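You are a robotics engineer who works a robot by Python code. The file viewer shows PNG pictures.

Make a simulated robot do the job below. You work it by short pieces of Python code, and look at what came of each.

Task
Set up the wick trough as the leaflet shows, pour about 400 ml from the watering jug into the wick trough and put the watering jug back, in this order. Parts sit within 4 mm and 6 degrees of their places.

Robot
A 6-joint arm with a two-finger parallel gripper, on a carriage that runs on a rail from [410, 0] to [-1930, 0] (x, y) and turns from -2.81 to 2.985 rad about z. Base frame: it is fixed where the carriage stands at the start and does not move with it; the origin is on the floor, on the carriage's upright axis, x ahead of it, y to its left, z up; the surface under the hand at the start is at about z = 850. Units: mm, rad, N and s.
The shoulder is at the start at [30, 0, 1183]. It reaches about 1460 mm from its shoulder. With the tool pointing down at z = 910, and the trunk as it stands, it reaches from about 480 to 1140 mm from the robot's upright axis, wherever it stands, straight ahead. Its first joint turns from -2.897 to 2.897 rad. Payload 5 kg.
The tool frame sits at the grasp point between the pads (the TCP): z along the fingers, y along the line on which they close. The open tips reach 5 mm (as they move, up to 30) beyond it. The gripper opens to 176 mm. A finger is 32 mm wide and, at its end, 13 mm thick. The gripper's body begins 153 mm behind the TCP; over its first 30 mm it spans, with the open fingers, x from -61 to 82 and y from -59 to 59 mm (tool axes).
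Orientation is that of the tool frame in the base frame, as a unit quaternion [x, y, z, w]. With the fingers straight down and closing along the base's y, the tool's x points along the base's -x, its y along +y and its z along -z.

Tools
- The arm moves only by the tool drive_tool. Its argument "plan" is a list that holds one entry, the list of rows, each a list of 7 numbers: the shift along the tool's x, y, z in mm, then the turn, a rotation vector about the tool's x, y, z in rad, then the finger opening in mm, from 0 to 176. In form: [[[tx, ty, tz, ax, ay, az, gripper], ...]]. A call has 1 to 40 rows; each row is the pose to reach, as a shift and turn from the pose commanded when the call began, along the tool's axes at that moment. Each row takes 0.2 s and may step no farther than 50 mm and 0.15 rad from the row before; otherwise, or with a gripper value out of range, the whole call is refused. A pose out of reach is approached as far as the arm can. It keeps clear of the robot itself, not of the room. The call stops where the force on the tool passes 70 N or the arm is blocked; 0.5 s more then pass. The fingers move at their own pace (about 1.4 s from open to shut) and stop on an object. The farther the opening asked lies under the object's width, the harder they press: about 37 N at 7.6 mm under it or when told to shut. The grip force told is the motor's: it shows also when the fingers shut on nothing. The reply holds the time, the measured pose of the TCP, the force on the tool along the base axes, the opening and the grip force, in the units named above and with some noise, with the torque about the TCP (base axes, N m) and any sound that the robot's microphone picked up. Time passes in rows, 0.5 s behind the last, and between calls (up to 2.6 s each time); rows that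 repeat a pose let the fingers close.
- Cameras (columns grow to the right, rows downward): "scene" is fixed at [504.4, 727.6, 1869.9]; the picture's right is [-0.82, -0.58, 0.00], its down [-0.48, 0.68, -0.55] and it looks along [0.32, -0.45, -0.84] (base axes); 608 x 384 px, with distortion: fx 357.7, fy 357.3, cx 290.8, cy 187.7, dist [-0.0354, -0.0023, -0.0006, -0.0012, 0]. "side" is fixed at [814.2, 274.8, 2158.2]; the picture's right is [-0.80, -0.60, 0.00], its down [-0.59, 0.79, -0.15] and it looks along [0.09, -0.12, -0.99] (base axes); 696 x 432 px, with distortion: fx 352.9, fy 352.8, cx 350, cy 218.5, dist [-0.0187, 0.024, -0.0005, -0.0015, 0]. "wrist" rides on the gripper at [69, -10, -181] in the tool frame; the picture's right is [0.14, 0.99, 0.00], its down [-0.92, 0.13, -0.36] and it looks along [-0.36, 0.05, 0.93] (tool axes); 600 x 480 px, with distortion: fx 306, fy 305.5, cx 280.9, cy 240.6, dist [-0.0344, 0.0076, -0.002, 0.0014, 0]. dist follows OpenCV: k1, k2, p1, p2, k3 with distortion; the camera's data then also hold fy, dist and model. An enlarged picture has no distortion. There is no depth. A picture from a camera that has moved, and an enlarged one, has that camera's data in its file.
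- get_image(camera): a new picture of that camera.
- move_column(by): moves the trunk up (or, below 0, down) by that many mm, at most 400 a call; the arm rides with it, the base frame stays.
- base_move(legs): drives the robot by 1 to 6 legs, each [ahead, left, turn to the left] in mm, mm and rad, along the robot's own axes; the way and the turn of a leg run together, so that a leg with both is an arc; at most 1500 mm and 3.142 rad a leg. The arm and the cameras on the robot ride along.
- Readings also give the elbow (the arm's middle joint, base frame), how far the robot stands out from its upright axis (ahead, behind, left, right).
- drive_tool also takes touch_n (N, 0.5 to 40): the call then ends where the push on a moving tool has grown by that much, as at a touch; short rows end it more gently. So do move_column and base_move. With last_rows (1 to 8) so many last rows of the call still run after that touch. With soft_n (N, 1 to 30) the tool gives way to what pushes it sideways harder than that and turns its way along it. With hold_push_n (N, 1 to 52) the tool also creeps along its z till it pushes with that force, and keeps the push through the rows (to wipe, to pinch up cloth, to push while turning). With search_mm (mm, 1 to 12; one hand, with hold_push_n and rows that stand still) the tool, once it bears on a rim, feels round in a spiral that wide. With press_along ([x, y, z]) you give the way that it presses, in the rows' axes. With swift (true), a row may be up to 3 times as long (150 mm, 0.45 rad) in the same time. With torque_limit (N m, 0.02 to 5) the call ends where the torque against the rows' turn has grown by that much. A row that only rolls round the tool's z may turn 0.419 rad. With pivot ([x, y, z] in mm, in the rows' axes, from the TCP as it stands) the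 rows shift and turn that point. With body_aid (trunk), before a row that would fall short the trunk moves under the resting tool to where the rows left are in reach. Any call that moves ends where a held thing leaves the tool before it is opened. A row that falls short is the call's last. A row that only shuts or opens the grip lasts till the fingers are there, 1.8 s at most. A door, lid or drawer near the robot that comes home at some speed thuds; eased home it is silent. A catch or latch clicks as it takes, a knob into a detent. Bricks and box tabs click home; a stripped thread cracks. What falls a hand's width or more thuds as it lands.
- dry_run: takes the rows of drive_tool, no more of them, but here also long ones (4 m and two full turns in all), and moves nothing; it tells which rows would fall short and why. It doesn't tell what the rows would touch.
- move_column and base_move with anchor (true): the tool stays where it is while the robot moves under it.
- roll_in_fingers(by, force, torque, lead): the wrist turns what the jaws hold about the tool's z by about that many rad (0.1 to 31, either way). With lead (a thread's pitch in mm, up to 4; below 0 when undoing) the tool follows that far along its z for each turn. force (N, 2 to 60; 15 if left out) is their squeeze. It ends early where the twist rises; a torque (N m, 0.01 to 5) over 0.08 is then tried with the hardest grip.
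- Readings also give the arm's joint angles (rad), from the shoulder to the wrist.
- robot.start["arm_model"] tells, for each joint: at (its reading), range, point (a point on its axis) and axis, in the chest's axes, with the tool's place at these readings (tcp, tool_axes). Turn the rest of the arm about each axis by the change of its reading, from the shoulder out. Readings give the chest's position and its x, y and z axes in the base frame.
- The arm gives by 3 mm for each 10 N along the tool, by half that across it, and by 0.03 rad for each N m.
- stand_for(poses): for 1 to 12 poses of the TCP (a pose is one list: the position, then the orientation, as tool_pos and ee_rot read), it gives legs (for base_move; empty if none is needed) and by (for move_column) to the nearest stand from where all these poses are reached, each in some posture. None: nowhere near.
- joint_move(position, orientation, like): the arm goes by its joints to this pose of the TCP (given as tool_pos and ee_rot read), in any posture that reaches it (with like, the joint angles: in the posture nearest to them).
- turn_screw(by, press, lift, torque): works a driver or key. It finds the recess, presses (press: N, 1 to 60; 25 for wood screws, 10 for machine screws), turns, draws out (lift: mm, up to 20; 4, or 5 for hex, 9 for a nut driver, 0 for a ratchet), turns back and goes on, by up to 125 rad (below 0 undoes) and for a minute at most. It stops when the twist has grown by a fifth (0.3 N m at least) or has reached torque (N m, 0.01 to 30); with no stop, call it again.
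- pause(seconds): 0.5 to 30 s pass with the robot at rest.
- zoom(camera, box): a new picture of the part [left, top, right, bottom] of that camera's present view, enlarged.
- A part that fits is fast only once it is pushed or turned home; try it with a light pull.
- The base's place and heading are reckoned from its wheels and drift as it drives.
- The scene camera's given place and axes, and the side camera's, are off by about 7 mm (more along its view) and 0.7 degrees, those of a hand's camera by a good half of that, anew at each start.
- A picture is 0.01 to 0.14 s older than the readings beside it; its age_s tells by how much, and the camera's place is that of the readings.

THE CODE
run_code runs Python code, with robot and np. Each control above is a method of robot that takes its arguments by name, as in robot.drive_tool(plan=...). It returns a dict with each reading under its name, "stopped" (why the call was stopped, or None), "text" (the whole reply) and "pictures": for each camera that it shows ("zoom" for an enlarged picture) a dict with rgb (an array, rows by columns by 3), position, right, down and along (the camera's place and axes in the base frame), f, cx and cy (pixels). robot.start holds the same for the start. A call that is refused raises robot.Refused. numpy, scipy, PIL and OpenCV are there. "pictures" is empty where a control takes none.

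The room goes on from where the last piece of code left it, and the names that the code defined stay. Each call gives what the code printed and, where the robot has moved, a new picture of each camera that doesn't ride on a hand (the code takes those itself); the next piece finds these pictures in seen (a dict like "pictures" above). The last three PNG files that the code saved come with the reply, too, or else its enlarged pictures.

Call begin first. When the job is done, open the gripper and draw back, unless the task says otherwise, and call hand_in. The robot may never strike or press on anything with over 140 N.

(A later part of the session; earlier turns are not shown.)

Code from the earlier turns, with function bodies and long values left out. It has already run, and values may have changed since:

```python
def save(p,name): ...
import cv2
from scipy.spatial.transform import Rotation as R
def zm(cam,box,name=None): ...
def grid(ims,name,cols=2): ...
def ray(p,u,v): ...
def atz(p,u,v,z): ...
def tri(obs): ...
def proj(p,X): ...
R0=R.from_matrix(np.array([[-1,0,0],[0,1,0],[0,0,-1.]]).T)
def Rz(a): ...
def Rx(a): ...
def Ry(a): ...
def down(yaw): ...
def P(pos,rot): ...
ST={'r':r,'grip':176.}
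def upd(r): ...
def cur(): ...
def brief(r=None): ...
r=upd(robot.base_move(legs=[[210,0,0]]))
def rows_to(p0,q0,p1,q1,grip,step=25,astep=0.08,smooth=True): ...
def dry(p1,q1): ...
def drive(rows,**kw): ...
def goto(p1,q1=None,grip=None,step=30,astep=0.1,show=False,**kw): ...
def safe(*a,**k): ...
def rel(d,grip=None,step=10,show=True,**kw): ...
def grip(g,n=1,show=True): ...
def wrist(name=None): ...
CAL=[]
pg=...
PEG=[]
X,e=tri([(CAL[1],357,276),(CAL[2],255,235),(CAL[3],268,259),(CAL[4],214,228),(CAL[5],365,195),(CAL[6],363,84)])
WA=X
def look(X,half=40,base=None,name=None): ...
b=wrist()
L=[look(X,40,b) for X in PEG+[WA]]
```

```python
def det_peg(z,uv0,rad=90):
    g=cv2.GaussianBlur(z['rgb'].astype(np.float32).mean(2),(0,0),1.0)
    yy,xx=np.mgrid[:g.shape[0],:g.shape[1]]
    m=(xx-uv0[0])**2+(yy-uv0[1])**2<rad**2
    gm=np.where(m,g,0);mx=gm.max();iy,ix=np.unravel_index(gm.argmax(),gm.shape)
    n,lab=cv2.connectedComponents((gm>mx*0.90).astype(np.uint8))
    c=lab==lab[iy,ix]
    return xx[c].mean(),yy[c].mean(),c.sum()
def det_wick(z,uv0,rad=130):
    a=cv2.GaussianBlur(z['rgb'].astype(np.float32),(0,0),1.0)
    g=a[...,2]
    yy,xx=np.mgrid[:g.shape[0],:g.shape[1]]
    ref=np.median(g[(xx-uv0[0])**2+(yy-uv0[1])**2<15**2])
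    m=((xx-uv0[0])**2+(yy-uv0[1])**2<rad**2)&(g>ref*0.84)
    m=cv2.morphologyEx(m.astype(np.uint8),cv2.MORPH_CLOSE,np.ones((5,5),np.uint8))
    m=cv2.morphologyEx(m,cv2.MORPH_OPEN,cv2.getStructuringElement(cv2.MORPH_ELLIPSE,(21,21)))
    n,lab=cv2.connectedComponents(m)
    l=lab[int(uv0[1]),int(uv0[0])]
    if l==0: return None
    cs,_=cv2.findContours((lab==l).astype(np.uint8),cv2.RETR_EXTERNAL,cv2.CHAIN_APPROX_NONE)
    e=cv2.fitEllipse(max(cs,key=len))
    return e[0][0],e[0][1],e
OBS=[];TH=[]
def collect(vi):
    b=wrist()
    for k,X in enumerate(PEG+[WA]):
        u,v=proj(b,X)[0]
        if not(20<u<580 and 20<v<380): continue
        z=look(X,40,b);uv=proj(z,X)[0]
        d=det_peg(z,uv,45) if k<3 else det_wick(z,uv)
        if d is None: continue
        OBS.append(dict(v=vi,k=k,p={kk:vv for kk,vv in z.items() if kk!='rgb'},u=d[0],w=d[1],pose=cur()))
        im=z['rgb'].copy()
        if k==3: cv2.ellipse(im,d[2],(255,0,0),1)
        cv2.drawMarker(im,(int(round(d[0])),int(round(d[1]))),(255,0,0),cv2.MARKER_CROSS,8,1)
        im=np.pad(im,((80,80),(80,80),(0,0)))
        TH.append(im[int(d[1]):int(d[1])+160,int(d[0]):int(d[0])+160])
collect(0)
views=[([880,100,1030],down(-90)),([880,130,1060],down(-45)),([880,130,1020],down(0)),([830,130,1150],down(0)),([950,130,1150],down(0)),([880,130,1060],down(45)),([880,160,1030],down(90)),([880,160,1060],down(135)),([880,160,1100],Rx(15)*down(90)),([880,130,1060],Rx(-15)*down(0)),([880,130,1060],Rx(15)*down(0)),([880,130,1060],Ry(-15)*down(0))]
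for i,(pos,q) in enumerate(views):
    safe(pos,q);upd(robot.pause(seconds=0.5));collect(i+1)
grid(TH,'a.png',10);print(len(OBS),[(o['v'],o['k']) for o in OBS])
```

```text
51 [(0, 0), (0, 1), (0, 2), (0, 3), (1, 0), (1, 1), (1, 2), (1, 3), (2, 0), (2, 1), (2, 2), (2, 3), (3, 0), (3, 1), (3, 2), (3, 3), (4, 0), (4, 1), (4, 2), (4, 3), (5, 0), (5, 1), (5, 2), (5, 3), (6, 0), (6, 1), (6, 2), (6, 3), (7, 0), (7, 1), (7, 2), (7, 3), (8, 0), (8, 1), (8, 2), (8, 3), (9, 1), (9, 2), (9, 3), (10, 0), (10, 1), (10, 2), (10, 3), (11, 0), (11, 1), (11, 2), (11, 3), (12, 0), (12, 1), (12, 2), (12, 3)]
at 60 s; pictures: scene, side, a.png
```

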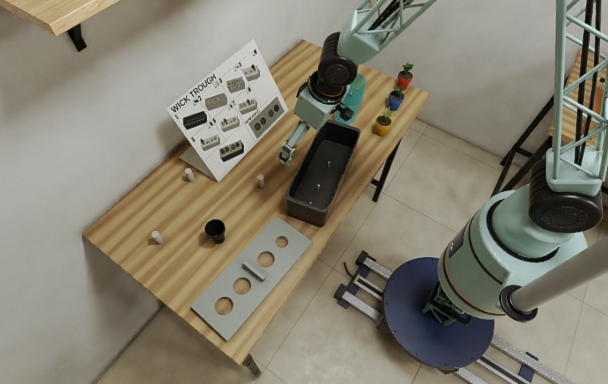

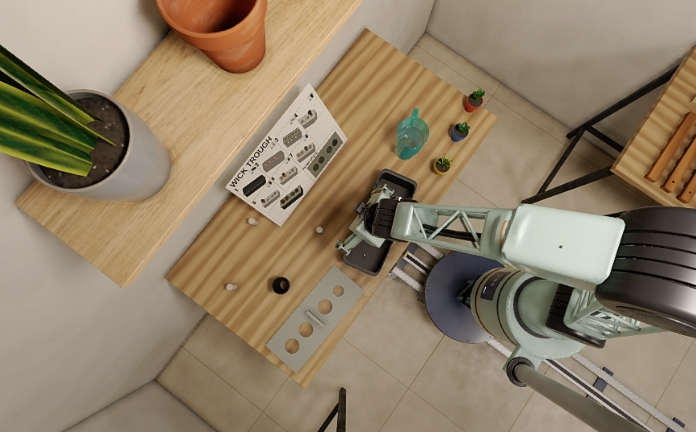

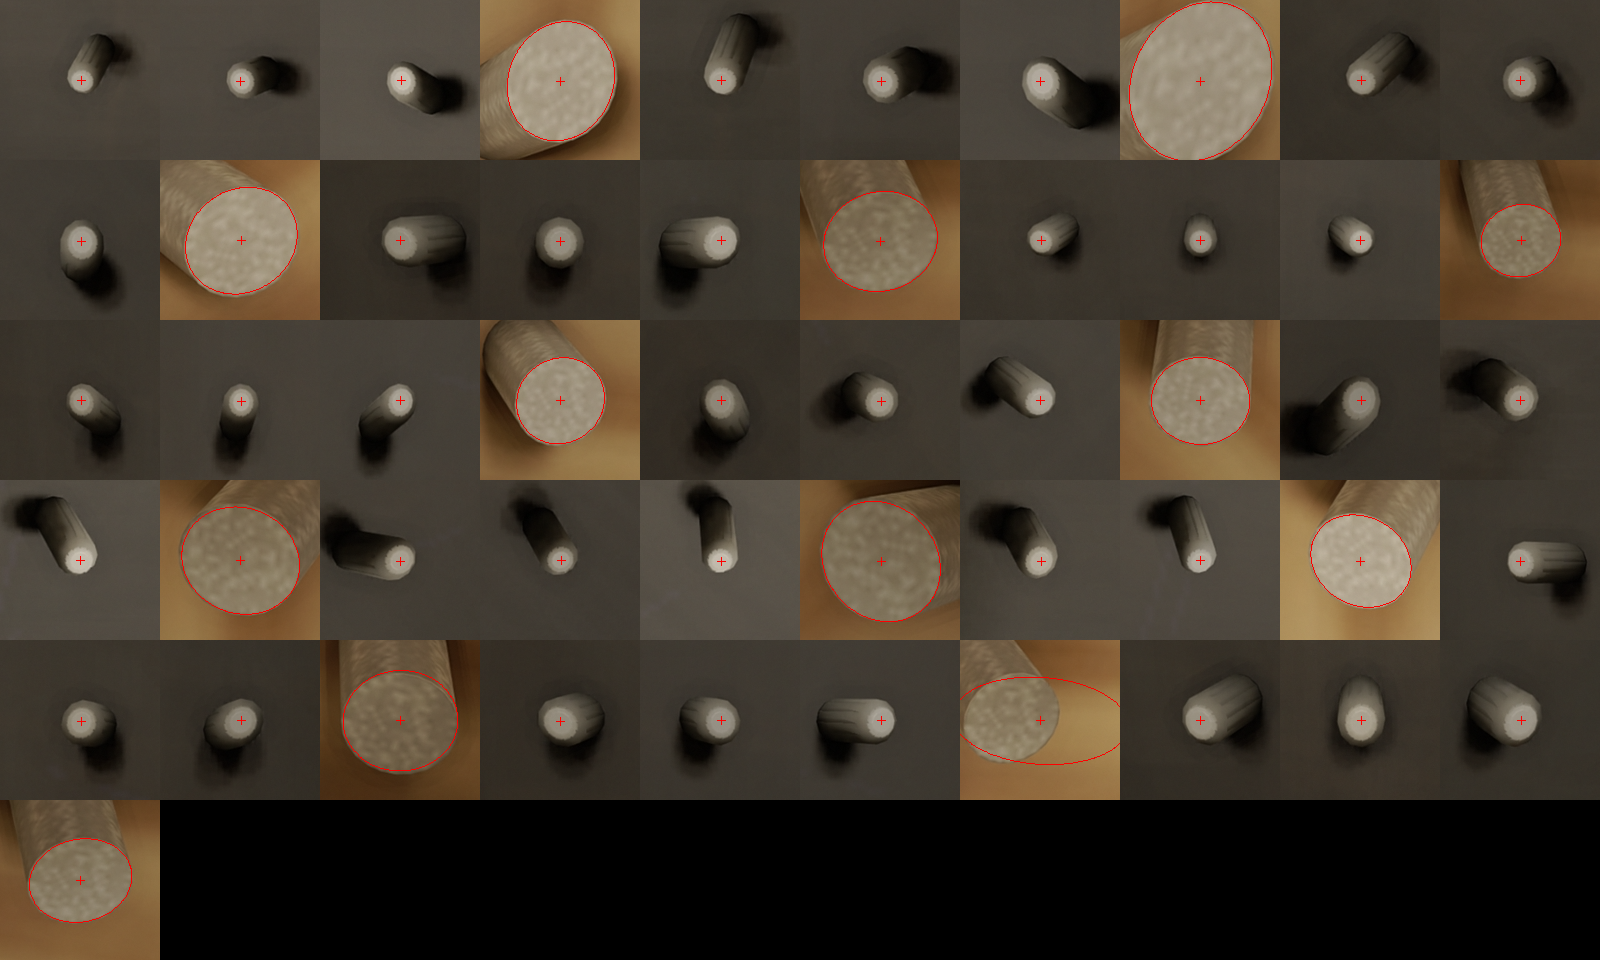

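```python
from scipy.optimize import least_squares
OB=[o for o in OBS if not(o['v']==11 and o['k']==3)]
def fixp(p,c):
    M=np.stack([p['right'],p['down'],p['along']],1)
    U,_,Vt=np.linalg.svd(M);M=U@Vt
    q=dict(p);q['position']=np.array(p['position'])+M@c[:3]
    M2=M@R.from_rotvec(c[3:6]).as_matrix()
    q['right'],q['down'],q['along']=M2.T
    return q
def res(x,pri=True):
    c=x[:6];X=x[6:].reshape(-1,3);out=[]
    for o in OB:
        q=fixp(o['p'],c);uv=proj(q,X[o['k']])[0]
        dep=(X[o['k']]-q['position'])@q['along']
        out+=list((uv-[o['u'],o['w']])*dep/q['f'])
    if pri: out+=list(c[:3]/4*0.4)+list(c[3:]/0.007*0.4)
    return np.array(out)
x0=np.r_[np.zeros(6),np.array(PEG+[WA]).ravel()]
s=least_squares(res,x0,x_scale=np.r_[1,1,1,.003,.003,.003,np.ones(12)])
print(s.x[:3],np.degrees(s.x[3:6]));print(s.x[6:].reshape(-1,3))
e=res(s.x,False).reshape(-1,2);print('rms',e.std(),'before',res(x0,False).std())
for v in range(13): print(v,np.array([e[i] for i,o in enumerate(OB) if o['v']==v]).round(2).tolist())
cov=np.linalg.inv(s.jac.T@s.jac)*e.var();print(np.sqrt(np.diag(cov)))
```

```text
[0.906 2.745 0.314] [ 0.144 -0.186 -0.366]
[[834.478  28.292 886.886]
 [812.825 128.762 887.148]
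 [797.634 199.224 886.921]
 [978.45  224.287 904.882]]
rms 0.6312276667681114 before 1.4224667052722744
0 [[-0.46, 0.89], [-0.46, 1.04], [-0.38, 1.17], [-0.96, 0.74]]
1 [[0.23, 0.45], [0.22, 0.12], [0.42, 0.01], [0.41, -0.09]]
2 [[0.8, -0.15], [0.83, -0.08], [0.76, -0.01], [0.93, -0.17]]
3 [[-1.48, -0.08], [-1.49, -0.04], [-1.45, -0.05], [-1.5, -0.06]]
4 [[-0.38, -0.27], [-0.72, -0.25], [-0.97, -0.24], [-0.73, -0.84]]
5 [[0.47, -0.31], [0.31, -0.47], [0.23, -0.41], [0.52, -0.57]]
6 [[0.58, 0.61], [0.68, 0.53], [0.75, 0.6], [0.73, 0.46]]
7 [[-1.11, 0.83], [-0.99, 0.75], [-0.89, 0.65], [-0.56, 0.32]]
8 [[0.52, -0.86], [0.39, -0.54], [0.23, -0.55], [0.28, -0.88]]
9 [[-0.58, 0.08], [-0.39, 0.2], [-0.24, -0.07]]
10 [[-0.04, -0.14], [0.03, -0.28], [0.16, -0.38], [0.5, 0.51]]
11 [[1.1, -0.31], [0.91, -0.1], [0.89, 0.1]]
12 [[0.0, -0.57], [0.36, -0.6], [0.66, -0.74], [0.89, 0.05]]
[0.77  0.718 0.871 0.002 0.002 0.002 0.329 0.449 1.312 0.28  0.231 1.256 0.356 0.376 1.241 0.518 0.491 1.234]
at 60 s; pictures: none, as the robot has not moved
```

```python
CC=s.x[:6].copy(); PEG=list(s.x[6:].reshape(-1,3)[:3]); WA=s.x[6:].reshape(-1,3)[3].copy()
_wrist_raw=wrist
def wr(name=None): return fixp(_wrist_raw(name),CC)
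def wz(box,name=None): return fixp(zm('wrist',box,name),CC)
def lk(X,half=40,name=None,base=None):
    base=base or wr()
    u,v=proj(base,X)[0]
    hx,hy=half*1.25,half
    u=np.clip(u,hx,600-hx);v=np.clip(v,hy,480-hy)
    return wz([u-hx,v-hy,u+hx,v+hy],name)
SC=robot.start['pictures']['scene'];SD=robot.start['pictures']['side']
def ext(cam,X,half=40,name=None):
    base=SC if cam=='scene' else SD
    H,Wd=base['rgb'].shape[:2]
    u,v=proj(base,X)[0];hy=half;hx=half*Wd/H
    u=np.clip(u,hx,Wd-hx);v=np.clip(v,hy,H-hy)
    return zm(cam,[u-hx,v-hy,u+hx,v+hy],name)
safe([990,90,1000],down(45),grip=24,show=True)
grip(24,3)
a=ext('scene',[990,90,1080],55);b=wr()
grid([a,b],'a.png')
```

```text
t 62.6 pos [988.6  89.2 999.1] rpy [ 0.21 -0.09 44.92] F [0.2, 0.3, -0.1] mF None T [-0.06, 0.0, -0.02] open 23.5 gf 0.0 stop None
   >> ["joints allow a turn about the tool's z of: [3.665, -2.269]"]
t 63.2 pos [988.7  89.3 999. ] rpy [ 0.    0.   44.77] F [-0.8, 0.3, 0.6] mF [-0.13, -0.03, -0.03] T [-0.01, -0.02, 0.01] open 23.5 gf 0.1 stop None
   >> ["joints allow a turn about the tool's z of: [3.665, -2.269]"]
at 63 s; pictures: scene, side, a.png
```

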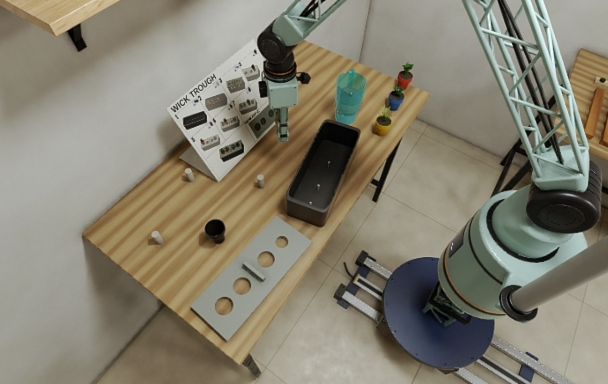

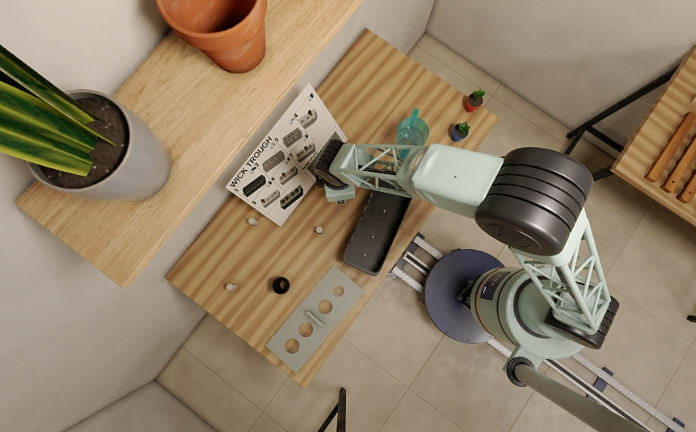

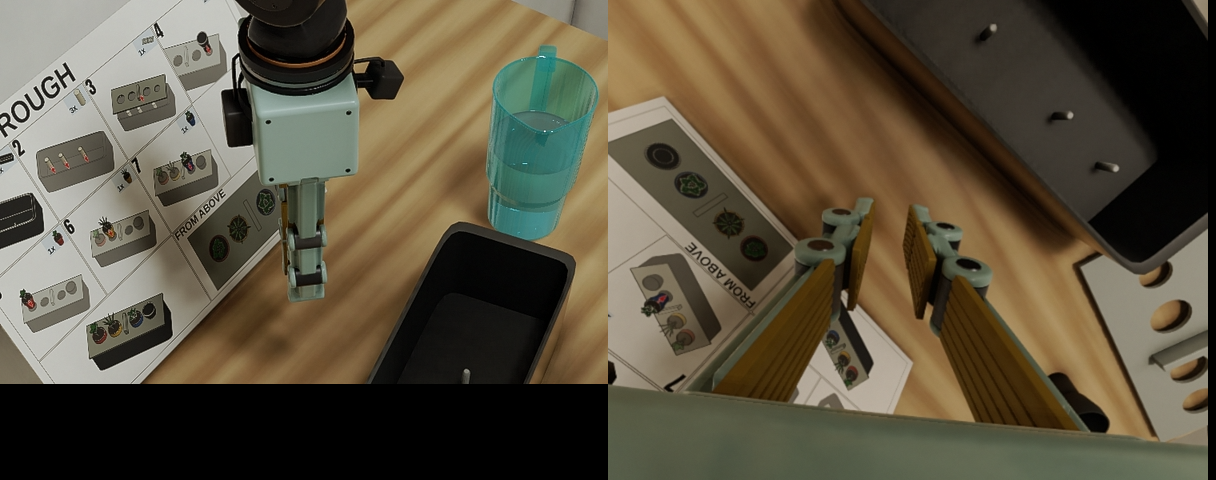

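```python
safe([985,100,920],down(-40),show=True)
a=ext('scene',[985,100,990],45)
r=rel([0,0,-25],step=5,touch_n=4)
r=rel([0,0,-30],step=2,touch_n=3)
b=ext('scene',[985,100,880],20);c=wz([190,170,390,330])
tp,tq=cur()
rel([0,0,40])
grid([a,b,c],'a.png')
def to_tool(p,tp,tq):
    q=dict(p);q['position']=tq.inv().apply(p['position']-tp)
    for k in ('right','down','along'): q[k]=tq.inv().apply(p[k])
    return q
ct=to_tool(c,tp,tq);print(ct['position'],ct['along'])
```

```text
t 67.0 pos [986.3 100.6 919.7] rpy [  0.14   0.29 -40.24] F [-0.2, 0.0, -0.5] mF None T [0.02, -0.01, -0.01] open 23.5 gf 0.0 stop None
   >> ["joints allow a turn about the tool's z of: [2.094, -3.84]"]
t 69.0 pos [983.8 101.5 895.2] rpy [  0.07   0.15 -39.99] F [-0.2, 0.5, 0.3] mF None T [0.01, 0.01, -0.05] open 23.5 gf 0.1 stop None
   >> ["joints allow a turn about the tool's z of: [2.094, -3.84]"]
t 71.8 pos [986.   99.9 877.8] rpy [  0.     0.   -39.99] F [-0.4, -0.6, 0.1] mF None T [0.0, 0.02, -0.01] open 23.5 gf 0.0 stop stopped in row 11: the force on the tool changed by as much as was asked; the commanded pose now lies on the row's line, as far along as the tool got
   >> ["joints allow a turn about the tool's z of: [2.094, -3.84]", "stopped in row 11: the force on the tool changed by as much as was asked; the commanded pose now lies on the row's line, as far along as the tool got"]
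t 74.0 pos [985.5  99.3 919.6] rpy [  0.07   0.15 -39.99] F [0.2, -0.5, 0.5] mF None T [0.06, 0.01, 0.0] open 23.5 gf 0.1 stop None
   >> ["joints allow a turn about the tool's z of: [2.094, -3.84]"]
[  66.083   -8.905 -182.399] [-0.355  0.047  0.934]
at 74 s; pictures: scene, side, a.png
```

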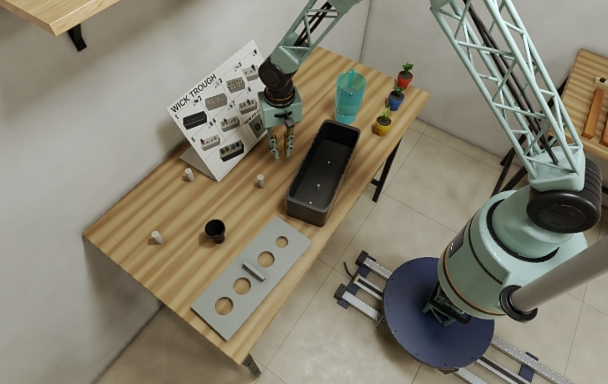

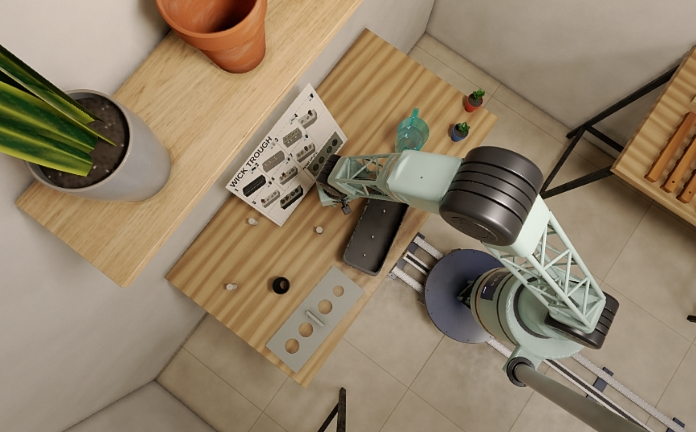

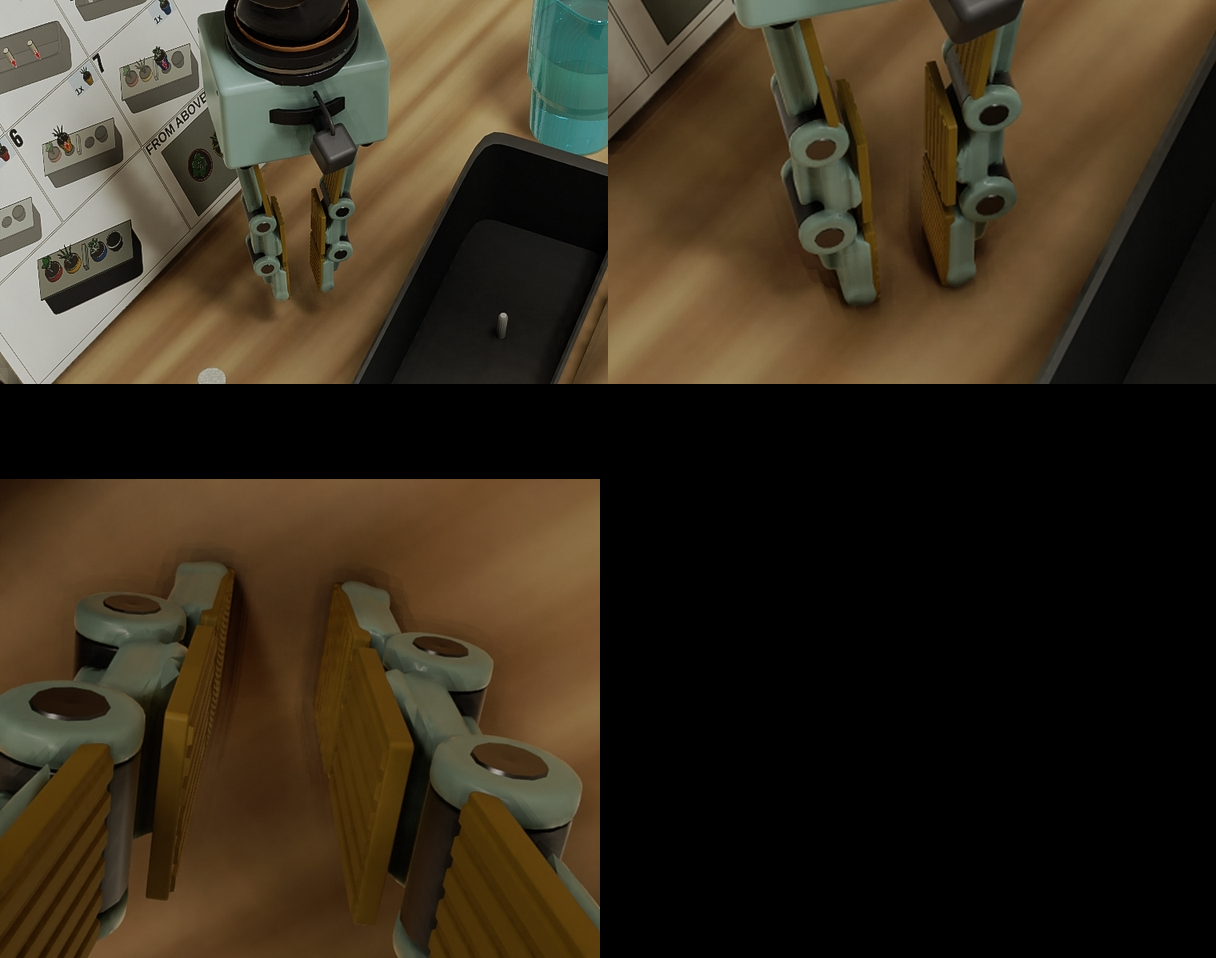

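```python
safe([985,100,1010],down(-40))
safe([830,129,1010],down(12),show=True)
def pegmeas(k):
    z=lk(PEG[k],40);uv=proj(z,PEG[k])[0];d=det_peg(z,uv,60)
    return atz(z,d[0],d[1],887.0)
p0,q0=cur();cum=np.zeros(3)
for d in [[0,0,0],[0,0,0],[1,0,0],[1,0,0],[-1,0,0],[-1,0,0],[0,1,0],[0,1,0],[0,-1,0],[0,-1,0],[0,0,-10],[0,0,-10],[0,0,20],[0,20,0],[0,-20,0],[0,-20,0],[0,20,0],[20,0,0],[-20,0,0]]:
    dd=q0.inv().apply(d);cum+=d
    r=drive([list(dd)+[0,0,0,24]])
    p,q=cur()
    print(d,'meas-cmd',(p-p0-cum).round(1),np.degrees((q*q0.inv()).as_rotvec()).round(2),'peg2',pegmeas(1).round(2))
```

```text
t 78.5 pos [ 830.7  129.6 1010.2] rpy [-0.25 -0.2  12.06] F [0.1, 0.8, 0.3] mF None T [-0.03, -0.01, -0.03] open 23.5 gf 0.0 stop None
   >> ["joints allow a turn about the tool's z of: [2.967, -2.967]"]
[0, 0, 0] meas-cmd [ 0.4 -0.1 -0.3] [-0.13  0.1  -0.13] peg2 [812.93 129.62 887.  ]
[0, 0, 0] meas-cmd [ 0.4 -0.1 -0.3] [-0.13  0.1  -0.13] peg2 [812.98 129.6  887.  ]
[1, 0, 0] meas-cmd [-0.2 -0.6 -1.7] [-0.13  0.1  -0.13] peg2 [812.03 129.06 887.  ]
[1, 0, 0] meas-cmd [ 0.4 -1.1 -0.5] [-0.13  0.1  -0.13] peg2 [811.94 128.93 887.  ]
[-1, 0, 0] meas-cmd [0.3 0.  0.6] [-0.13  0.1  -0.13] peg2 [812.53 128.49 887.  ]
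[-1, 0, 0] meas-cmd [-0.7 -0.1 -0.6] [-0.13  0.1  -0.13] peg2 [812.86 127.83 887.  ]
[0, 1, 0] meas-cmd [ 0.   0.6 -1.5] [-0.13  0.1  -0.13] peg2 [811.9  128.22 887.  ]
[0, 1, 0] meas-cmd [-1.2 -0.7 -0.6] [-0.13  0.1  -0.13] peg2 [812.27 129.09 887.  ]
[0, -1, 0] meas-cmd [ 0.3  0.4 -0.6] [-0.01  0.11 -0.13] peg2 [812.01 128.93 887.  ]
[0, -1, 0] meas-cmd [-0.6 -0.6 -0.3] [-0.01  0.11 -0.13] peg2 [812.89 129.61 887.  ]
[0, 0, -10] meas-cmd [-0.9 -0.3 -0.6] [-0.13  0.1  -0.13] peg2 [811.84 129.42 887.  ]
[0, 0, -10] meas-cmd [-0.1  0.1 -1.2] [-0.13  0.1  -0.13] peg2 [811.48 129.15 887.  ]
[0, 0, 20] meas-cmd [-0.4  0.1 -1.3] [ 0.    0.   -0.13] peg2 [812.   128.13 887.  ]
[0, 20, 0] meas-cmd [0.9 0.  0.1] [-0.48  0.18 -0.13] peg2 [812.54 129.11 887.  ]
[0, -20, 0] meas-cmd [ 0.3 -1.5 -1.8] [ 0.33  0.15 -0.13] peg2 [812.11 129.47 887.  ]
[0, -20, 0] meas-cmd [ 0.1 -1.7 -0.7] [ 0.33  0.15 -0.13] peg2 [811.37 128.41 887.  ]
[0, 20, 0] meas-cmd [-1.  -0.5 -2.9] [-0.35  0.08 -0.24] peg2 [811.61 128.31 887.  ]
[20, 0, 0] meas-cmd [ 0.8 -0.9 -0.2] [-0.05  0.46 -0.01] peg2 [812.   128.78 887.  ]
[-20, 0, 0] meas-cmd [-0.5 -0.4 -0.6] [ 0.01 -0.11 -0.24] peg2 [811.95 128.92 887.  ]
at 88 s; pictures: scene, side, 214_zoom.png, 217_zoom.png, 220_zoom.png
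```

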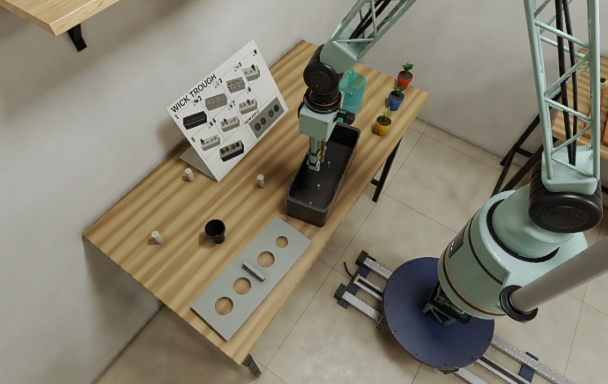

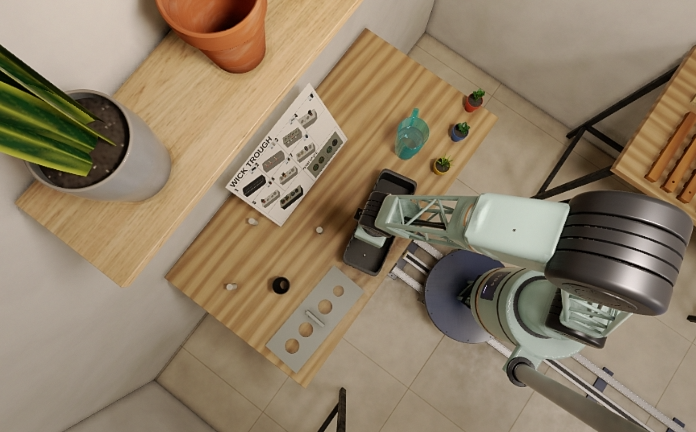

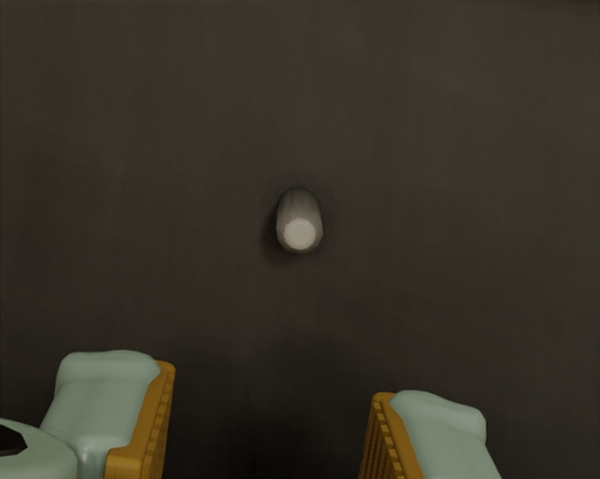

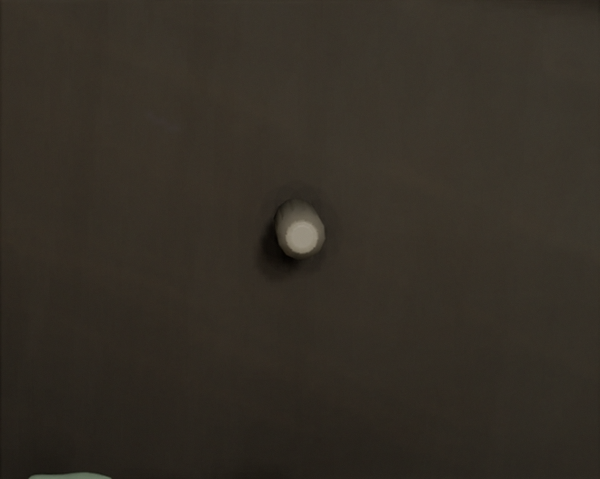

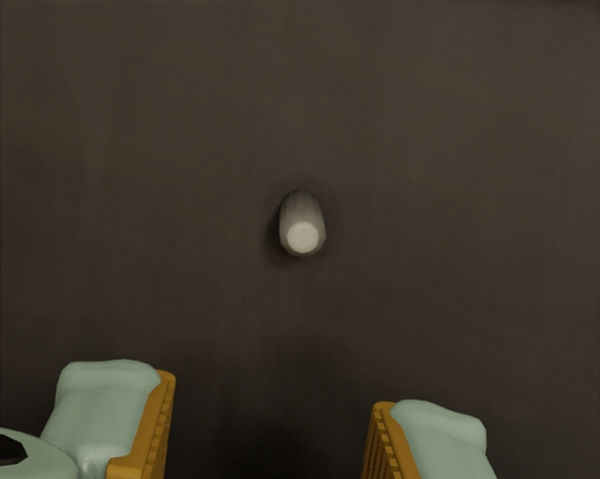

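```python
CMD={'p':p0+cum+np.array([-0.1,-0.4,-0.7]),'q':R.from_rotvec(np.radians([-0.08,0.1,-0.13]))*q0}
def meas():
    r=ST['r']; return np.array(r['tool_pos'],float),R.from_quat(r['ee_rot'])
def cur(): return CMD['p'].copy(),CMD['q']
def drive(rows,gain=0.15,**kw):
    p0,q0=cur()
    r=upd(robot.drive_tool(plan=[rows],**kw)); ST['grip']=rows[-1][6]
    pm,qm=meas()
    piv=np.array(kw.get('pivot',[0,0,0]),float)
    def comp(row):
        dq=R.from_rotvec(row[3:6]); return p0+q0.apply(np.array(row[:3])+piv-dq.apply(piv)),q0*dq
    if r['stopped'] or any(k in kw for k in ('hold_push_n','soft_n','search_mm')):
        if r['stopped'] and 'lies on the row' in str(r['stopped']) and not any(k in kw for k in ('hold_push_n','soft_n','last_rows')):
            rr=np.array([[0]*7]+rows,float);best=None
            for i in range(len(rows)):
                for t in np.linspace(0,1,21):
                    p,q=comp(rr[i]*(1-t)+rr[i+1]*t);e=np.linalg.norm(p-pm)+100*(q.inv()*qm).magnitude()
                    if best is None or e<best[0]: best=(e,p,q)
            CMD['p'],CMD['q']=best[1],best[2]
        else: CMD['p'],CMD['q']=pm,qm
    else:
        p,q=comp(rows[-1])
        moved=np.abs(np.array(rows[-1][:6])).sum()>0
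        g=gain if (moved and np.linalg.norm(r['contact_force'])<2.5) else 0
        if np.linalg.norm(pm-p)>5: print('!! off by',pm-p)
        CMD['p']=p+g*(pm-p); CMD['q']=R.from_rotvec(0.5*g*(qm*q.inv()).as_rotvec())*q
    return r
def brief(r=None):
    r=r or ST['r']
    p=np.array(r['tool_pos']);q=R.from_quat(r['ee_rot'])
    e=(q*R0.inv()).as_euler('xyz',degrees=True)
    print('t',r['clock'],'pos',p,'cmd',CMD['p'].round(1),'rpy',e.round(2),'F',r['contact_force'],'mF',r.get('mean force'),'T',r['ft_torque'],'open',r['opening'],'gf',r['grip_force'])
    extra=[l for l in r['text'].split('\n') if l.split(':')[0] not in ('clock','tool_pos','ee_rot','contact_force','mean force','ft_torque','opening','grip_force','joint angles','elbow','trunk travel left (down, up)','robot x, y, heading','stands out','chest position','chest axes',"joints allow a turn about the tool's z of")]
    if extra: print('   >>',extra)
def settle(t=0.5): return upd(robot.pause(seconds=t))
V={}
safe([890,100,1100],down(12),grip=176);settle()
V['tr1']=wz([60,20,480,280])
safe([890,470,1080],down(0));settle()
V['lid1']=wz([80,0,480,260]);V['fun1']=lk([975,455,900],50)
grid([V['tr1'],V['lid1'],V['fun1'],wr()],'a.png')
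```

```text
at 94 s; pictures: scene, side, a.png
```

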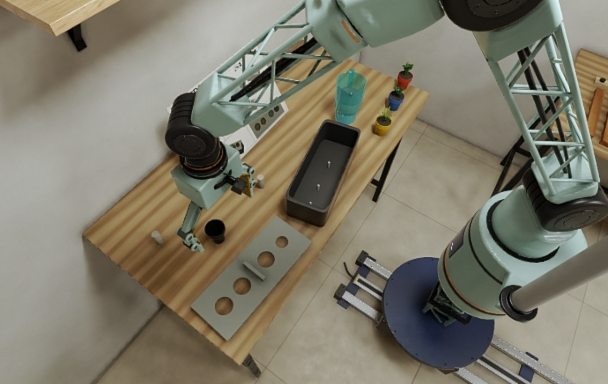

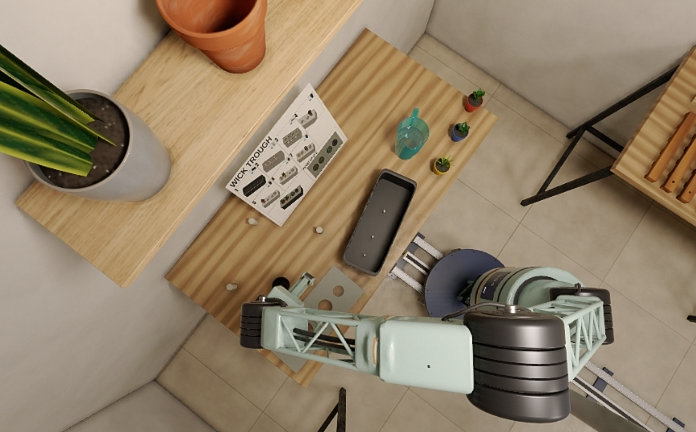

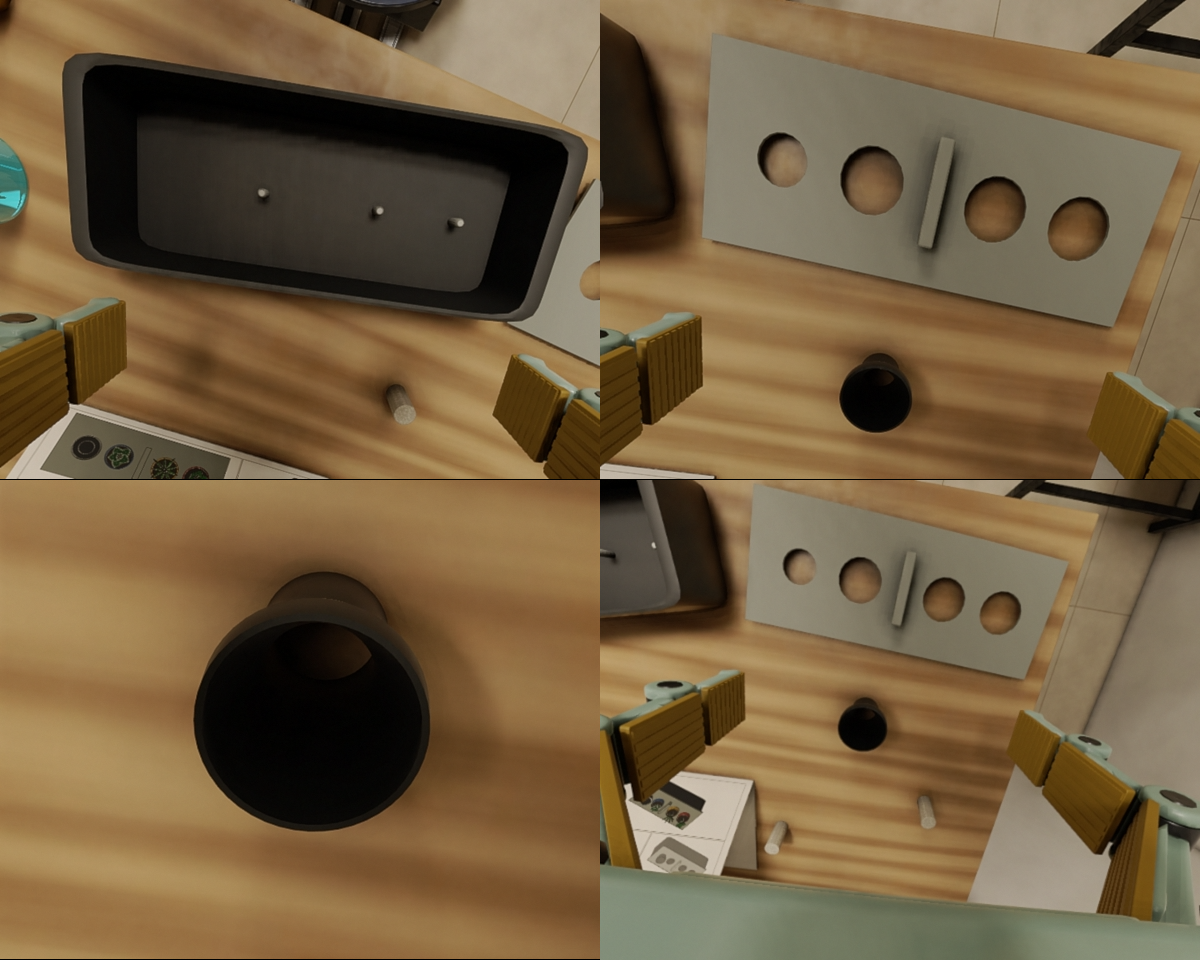

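```python
V['wB1']=lk([1195,335,905],40);V['wC1']=lk([1105,565,905],40)
safe([1030,470,1010],down(0));settle()
V['wB2']=lk([1195,335,905],40);V['wC2']=lk([1105,565,905],40);V['fun2']=lk([975,455,900],60)
safe([860,400,1030],down(60));settle()
V['fun3']=lk([975,455,900],50);V['lid2']=wr()
safe([830,470,1010],down(-5));settle()
V['lid3']=wr()
grid([V[k] for k in ('wB1','wC1','wB2','wC2','fun2','fun3')],'a.png',3)
grid([V[k] for k in ('lid2','lid3')],'b.png',2)
```

```text
at 104 s; pictures: scene, side, a.png, b.png
```

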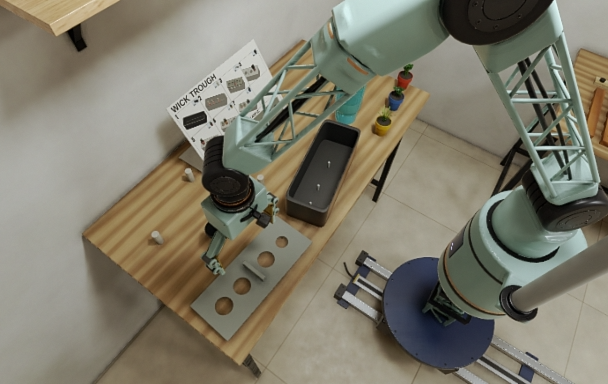

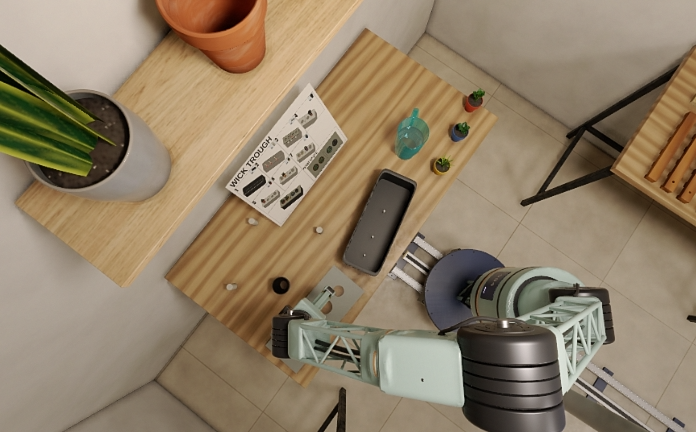

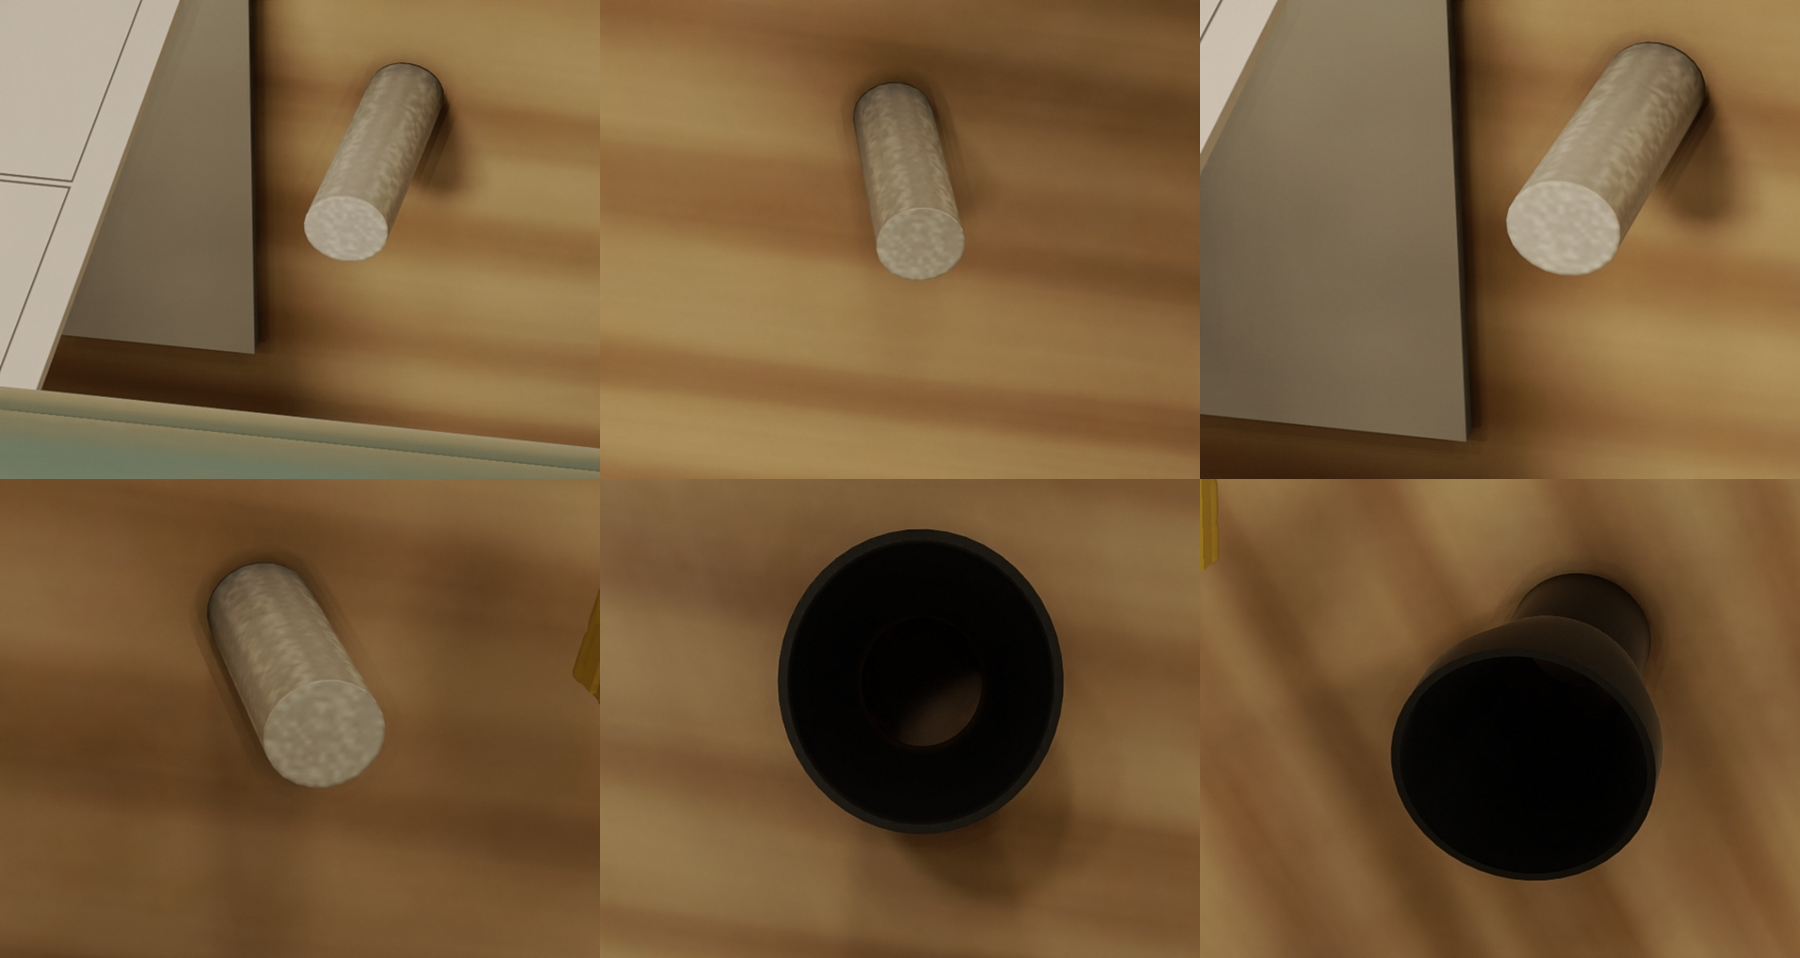

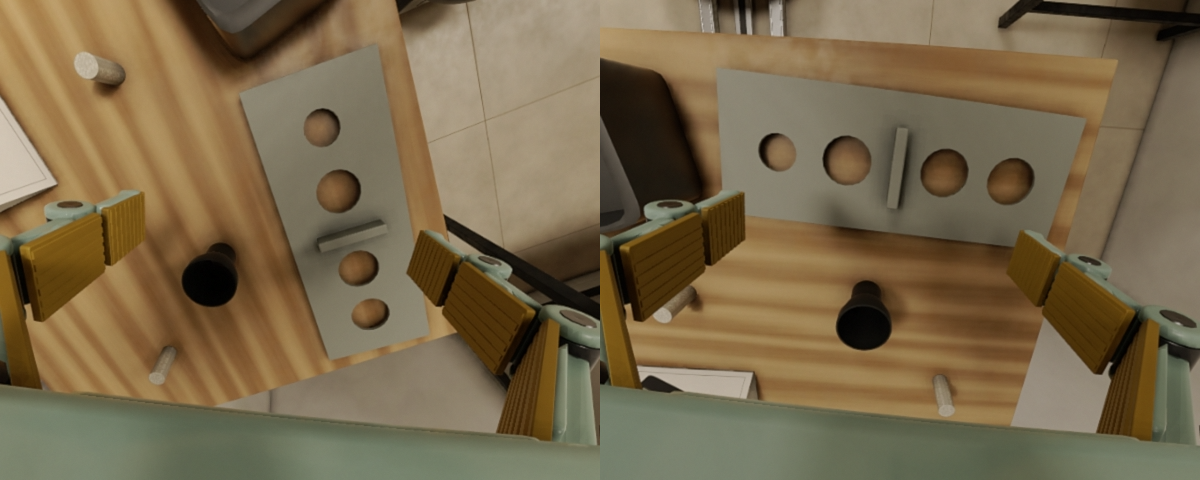

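```python
from scipy.ndimage import map_coordinates
def circ(c,r,n=72):
    a=np.linspace(0,2*np.pi,n,endpoint=False)
    return np.array(c,float)+r*np.stack([np.cos(a),np.sin(a),0*a],1)
def fit_circle(views,c,r,win=(8,4,2.5),fixz=False,fixr=False,n=90,sign=0,mask=None):
    x=np.r_[c,r].astype(float)
    for w in win:
        data=[]
        for p in views:
            im=cv2.GaussianBlur(p['rgb'].astype(np.float32),(0,0),0.8)
            A=proj(p,circ(x[:3],x[3],n));Cn=proj(p,circ(x[:3],x[3]+0.5,n))
            tg=np.roll(A,-1,0)-np.roll(A,1,0);N=np.stack([tg[:,1],-tg[:,0]],1);N/=np.linalg.norm(N,axis=1)[:,None]
            N*=np.sign(((Cn-A)*N).sum(1))[:,None]
            ts=np.arange(-w,w+.01,0.25)
            pts=A[:,None,:]+ts[None,:,None]*N[:,None,:]
            vals=np.stack([map_coordinates(im[...,k],[pts[...,1],pts[...,0]],order=1,mode='nearest') for k in range(3)],-1)
            g=np.gradient(vals,axis=1)
            gm=np.linalg.norm(g,axis=-1) if sign==0 else sign*g.sum(-1)
            j=gm.argmax(1);st=gm.max(1)
            ok=(j>0)&(j<len(ts)-1)&(A[:,0]>3)&(A[:,1]>3)&(A[:,0]<im.shape[1]-3)&(A[:,1]<im.shape[0]-3)&(st>0.25*np.median(st))
            if mask is not None: ok&=mask
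            data.append((p,ok,A+ts[j][:,None]*N,N))
        def f(y):
            y=y.copy()
            out=[]
            for p,ok,E,N in data:
                B=proj(p,circ(y[:3],y[3],n));dep=(y[:3]-p['position'])@p['along']
                out+=list(((B-E)*N).sum(1)[ok]*dep/p['f'])
            if fixz: out.append((y[2]-c[2])*1000)
            if fixr: out.append((y[3]-r)*1000)
            return np.array(out)
        s_=least_squares(f,x,loss='soft_l1',f_scale=0.2);x=s_.x
    return x,float(np.median(np.abs(s_.fun)))
def draw(p,curves,col=(255,0,0),im=None):
    im=p['rgb'].copy() if im is None else im
    for cv in curves:
        uv=proj(p,cv)
        for u,v in uv:
            if abs(u)<5000 and abs(v)<5000: cv2.circle(im,(int(round(u)),int(round(v))),1,col,-1)
    return im
WB,e=tri([(V['wB1'],346,228),(V['wB2'],363,227)]);print('WB',WB,e, atz(V['wB2'],363,227,905),atz(V['wB1'],346,228,905))
WC,e=tri([(V['wC1'],320,243),(V['wC2'],324,733-480)]);print('WC',WC,e, atz(V['wC2'],324,253,905))
print(fit_circle([V['wB1'],V['wB2']],WB,11),fit_circle([V['wC1'],V['wC2']],WC,11))
print('wick base',atz(V['wC2'],262,562-480,850)-WC,atz(V['wB2'],450,42,850)-WB)
F,e=tri([(V['fun1'],312,723-480),(V['fun2'],321,682-480),(V['fun3'],324,765-480)]);print('F',F,e)
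F,e=fit_circle([V['fun1'],V['fun2'],V['fun3']],F,29,sign=1,win=(12,5,3));print(F,e)
LC=[]
for a,b,c in [((713,33),(378,45),(719,68)),((1180,150),None,(1086,119)),((1111,326),(332,360),None),((702,237),(240,94),None)]:
    ob=[(V['lid1'],a[0]-600,a[1])]
    if b: ob.append((V['lid2'],*b))
    if c: ob.append((V['lid3'],c[0]-600,c[1]))
    X,e=tri(ob);print(X,e,atz(V['lid1'],a[0]-600,a[1],862));LC.append(X)
for a,b,c,rr in [((782,159),(321,127),(777,152),20),((872,180),(338,190),(847,160),26),((995,209),(358,268),(944,172),26),((1078,228),(370,313),(1010,181),26)]:
    X,e=tri([(V['lid1'],a[0]-600,a[1]),(V['lid2'],*b),(V['lid3'],c[0]-600,c[1])]);print(X,e,fit_circle([V['lid1'],V['lid2'],V['lid3']],X,rr,win=(4,2,1.5),sign=1))
print('leaflet',tri([(V['wB1'],255,353),(V['wB2'],267,440)]), tri([(V['lid2'],56,186),(V['lid3'],154,372)]))
```

```text
WB [1193.66   345.142  901.822] [0.04, 0.04] [1191.108  346.447  905.   ] [1190.44   346.116  905.   ]
WC [1109.464  571.932  900.59 ] [0.05, 0.05] [1107.275  570.294  905.   ]
(array([1194.476,  344.783,  901.076,   11.03 ]), 0.09506200621845393) (array([1110.258,  572.27 ,  899.58 ,   11.005]), 0.06661420764034542)
wick base [-11.508  -2.75  -50.59 ] [-11.048  -1.298 -51.822]
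F [965.637 458.53  923.803] [0.37, 0.16, 0.49]
[967.001 458.506 923.941  29.69 ] 0.18942728233958897
[722.045 307.403 870.163] [1.54, 0.88, 2.24] [719.247 302.643 862.   ]
[747.38  659.804 881.676] [1.11, 1.11] [742.765 671.222 862.   ]
[885.106 655.371 873.1  ] [1.73, 1.73] [888.661 661.136 862.   ]
[863.322 297.895 874.283] [0.53, 0.53] [865.132 292.778 862.   ]
[796.759 358.493 866.453] [1.01, 0.43, 1.09] (array([796.772, 358.969, 867.697,  19.425]), 0.25347047008274487)
[800.981 430.632 863.118] [0.79, 0.74, 1.23] (array([801.559, 430.831, 867.476,  25.259]), 0.28054082539141034)
[807.743 533.709 865.166] [0.79, 0.24, 0.61] (array([808.178, 533.36 , 867.006,  25.176]), 0.39760064799395495)
[812.242 605.477 864.84 ] [1.14, 0.73, 1.18] (array([813.068, 604.17 , 868.302,  24.859]), 0.3882332887009615)
leaflet (array([1297.794,  302.509,  853.112]), [0.06, 0.06]) (array([1107.654,  302.279,  855.75 ]), [1.41, 1.41])
at 104 s; pictures: none, as the robot has not moved
```

```python
CALf=[fixp(p,CC) for p in CAL]
TC=(PEG[0]+PEG[1])/2; d=PEG[2]-PEG[0]; TYAW=np.degrees(np.arctan2(-d[0],d[1])); print(TC,TYAW)
def fit_edges(views,segs,x0,win=(6,3,2),n=30,prior=None,sgn=None):
    # segs(x)-> list of (A,B) 3D segments
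    x=np.array(x0,float)
    t=np.linspace(0,1,n)[:,None]
    for w in win:
        data=[]
        for vi,p in enumerate(views):
            im=cv2.GaussianBlur(p['rgb'].astype(np.float32),(0,0),0.8)
            for si,(A3,B3) in enumerate(segs(x)):
                if 'skip' in p and si in p['skip']: continue
                A=proj(p,A3*(1-t)+B3*t);tg=np.gradient(A,axis=0);N=np.stack([tg[:,1],-tg[:,0]],1);N/=np.linalg.norm(N,axis=1)[:,None]
                ts=np.arange(-w,w+.01,0.25)
                pts=A[:,None,:]+ts[None,:,None]*N[:,None,:]
                vals=np.stack([map_coordinates(im[...,k],[pts[...,1],pts[...,0]],order=1,mode='nearest') for k in range(3)],-1)
                gm=np.linalg.norm(np.gradient(vals,axis=1),axis=-1)
                j=gm.argmax(1);st=gm.max(1)
                ok=(j>0)&(j<len(ts)-1)&(A[:,0]>3)&(A[:,1]>3)&(A[:,0]<im.shape[1]-3)&(A[:,1]<im.shape[0]-3)&(st>0.5)
                data.append((p,si,ok,A+ts[j][:,None]*N,N))
        def f(y):
            out=[];sg=segs(y)
            for p,si,ok,E,N in data:
                A3,B3=sg[si];X=A3*(1-t)+B3*t
                dep=(X-p['position'])@p['along']
                out+=list((((proj(p,X)-E)*N).sum(1)*dep/p['f'])[ok])
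            if prior: out+=list(prior(y))
            return np.array(out)
        s_=least_squares(f,x,loss='soft_l1',f_scale=0.3);x=s_.x
    return x,float(np.median(np.abs(s_.fun)))
def rect(x,m=15):
    cx,cy,z,yaw,hw,hl=x[:6];Q=Rz(yaw);c=np.array([cx,cy,z])
    L=[((-hw,-hl+m),(-hw,hl-m)),((hw,-hl+m),(hw,hl-m)),((-hw+m,-hl),(hw-m,-hl)),((-hw+m,hl),(hw-m,hl))]
    return [(c+Q.apply([*a,0]),c+Q.apply([*b,0])) for a,b in L]
def segpts(sg,n=25): return [A*(1-np.linspace(0,1,n)[:,None])+B*np.linspace(0,1,n)[:,None] for A,B in sg]
def loc(X): return Rz(-TYAW).apply(np.array(X)-TC*[1,1,0])
for z in (935,945,955):
    print(z,[loc(atz(V['tr1'],u,v,z)).round(1).tolist() for u,v in [(67,160),(85,160),(567,215),(551,215),(330,88),(330,101),(330,302),(330,295)]])
vs=[V['tr1'],CALf[0],CALf[1],CALf[4],CALf[6],CALf[3]]
grid([draw(p,segpts(rect([TC[0],TC[1],945,TYAW,70,180]))) for p in vs],'a.png',3)
```

```text
[823.652  78.527 887.017] 12.163966409461866
935 [[-2.4, -188.9, 935.0], [-4.3, -175.8, 935.0], [-17.6, 187.4, 935.0], [-15.9, 175.3, 935.0], [-74.3, -4.7, 935.0], [-66.5, -3.6, 935.0], [74.4, 18.0, 935.0], [68.7, 17.2, 935.0]]
945 [[-2.3, -183.6, 945.0], [-4.1, -170.9, 945.0], [-17.0, 181.9, 945.0], [-15.4, 170.2, 945.0], [-72.0, -4.7, 945.0], [-64.5, -3.5, 945.0], [72.3, 17.4, 945.0], [66.8, 16.6, 945.0]]
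955 [[-2.1, -178.2, 955.0], [-3.9, -165.9, 955.0], [-16.4, 176.4, 955.0], [-14.8, 165.0, 955.0], [-69.8, -4.6, 955.0], [-62.5, -3.5, 955.0], [70.3, 16.8, 955.0], [64.9, 16.0, 955.0]]
at 104 s; pictures: a.png
```

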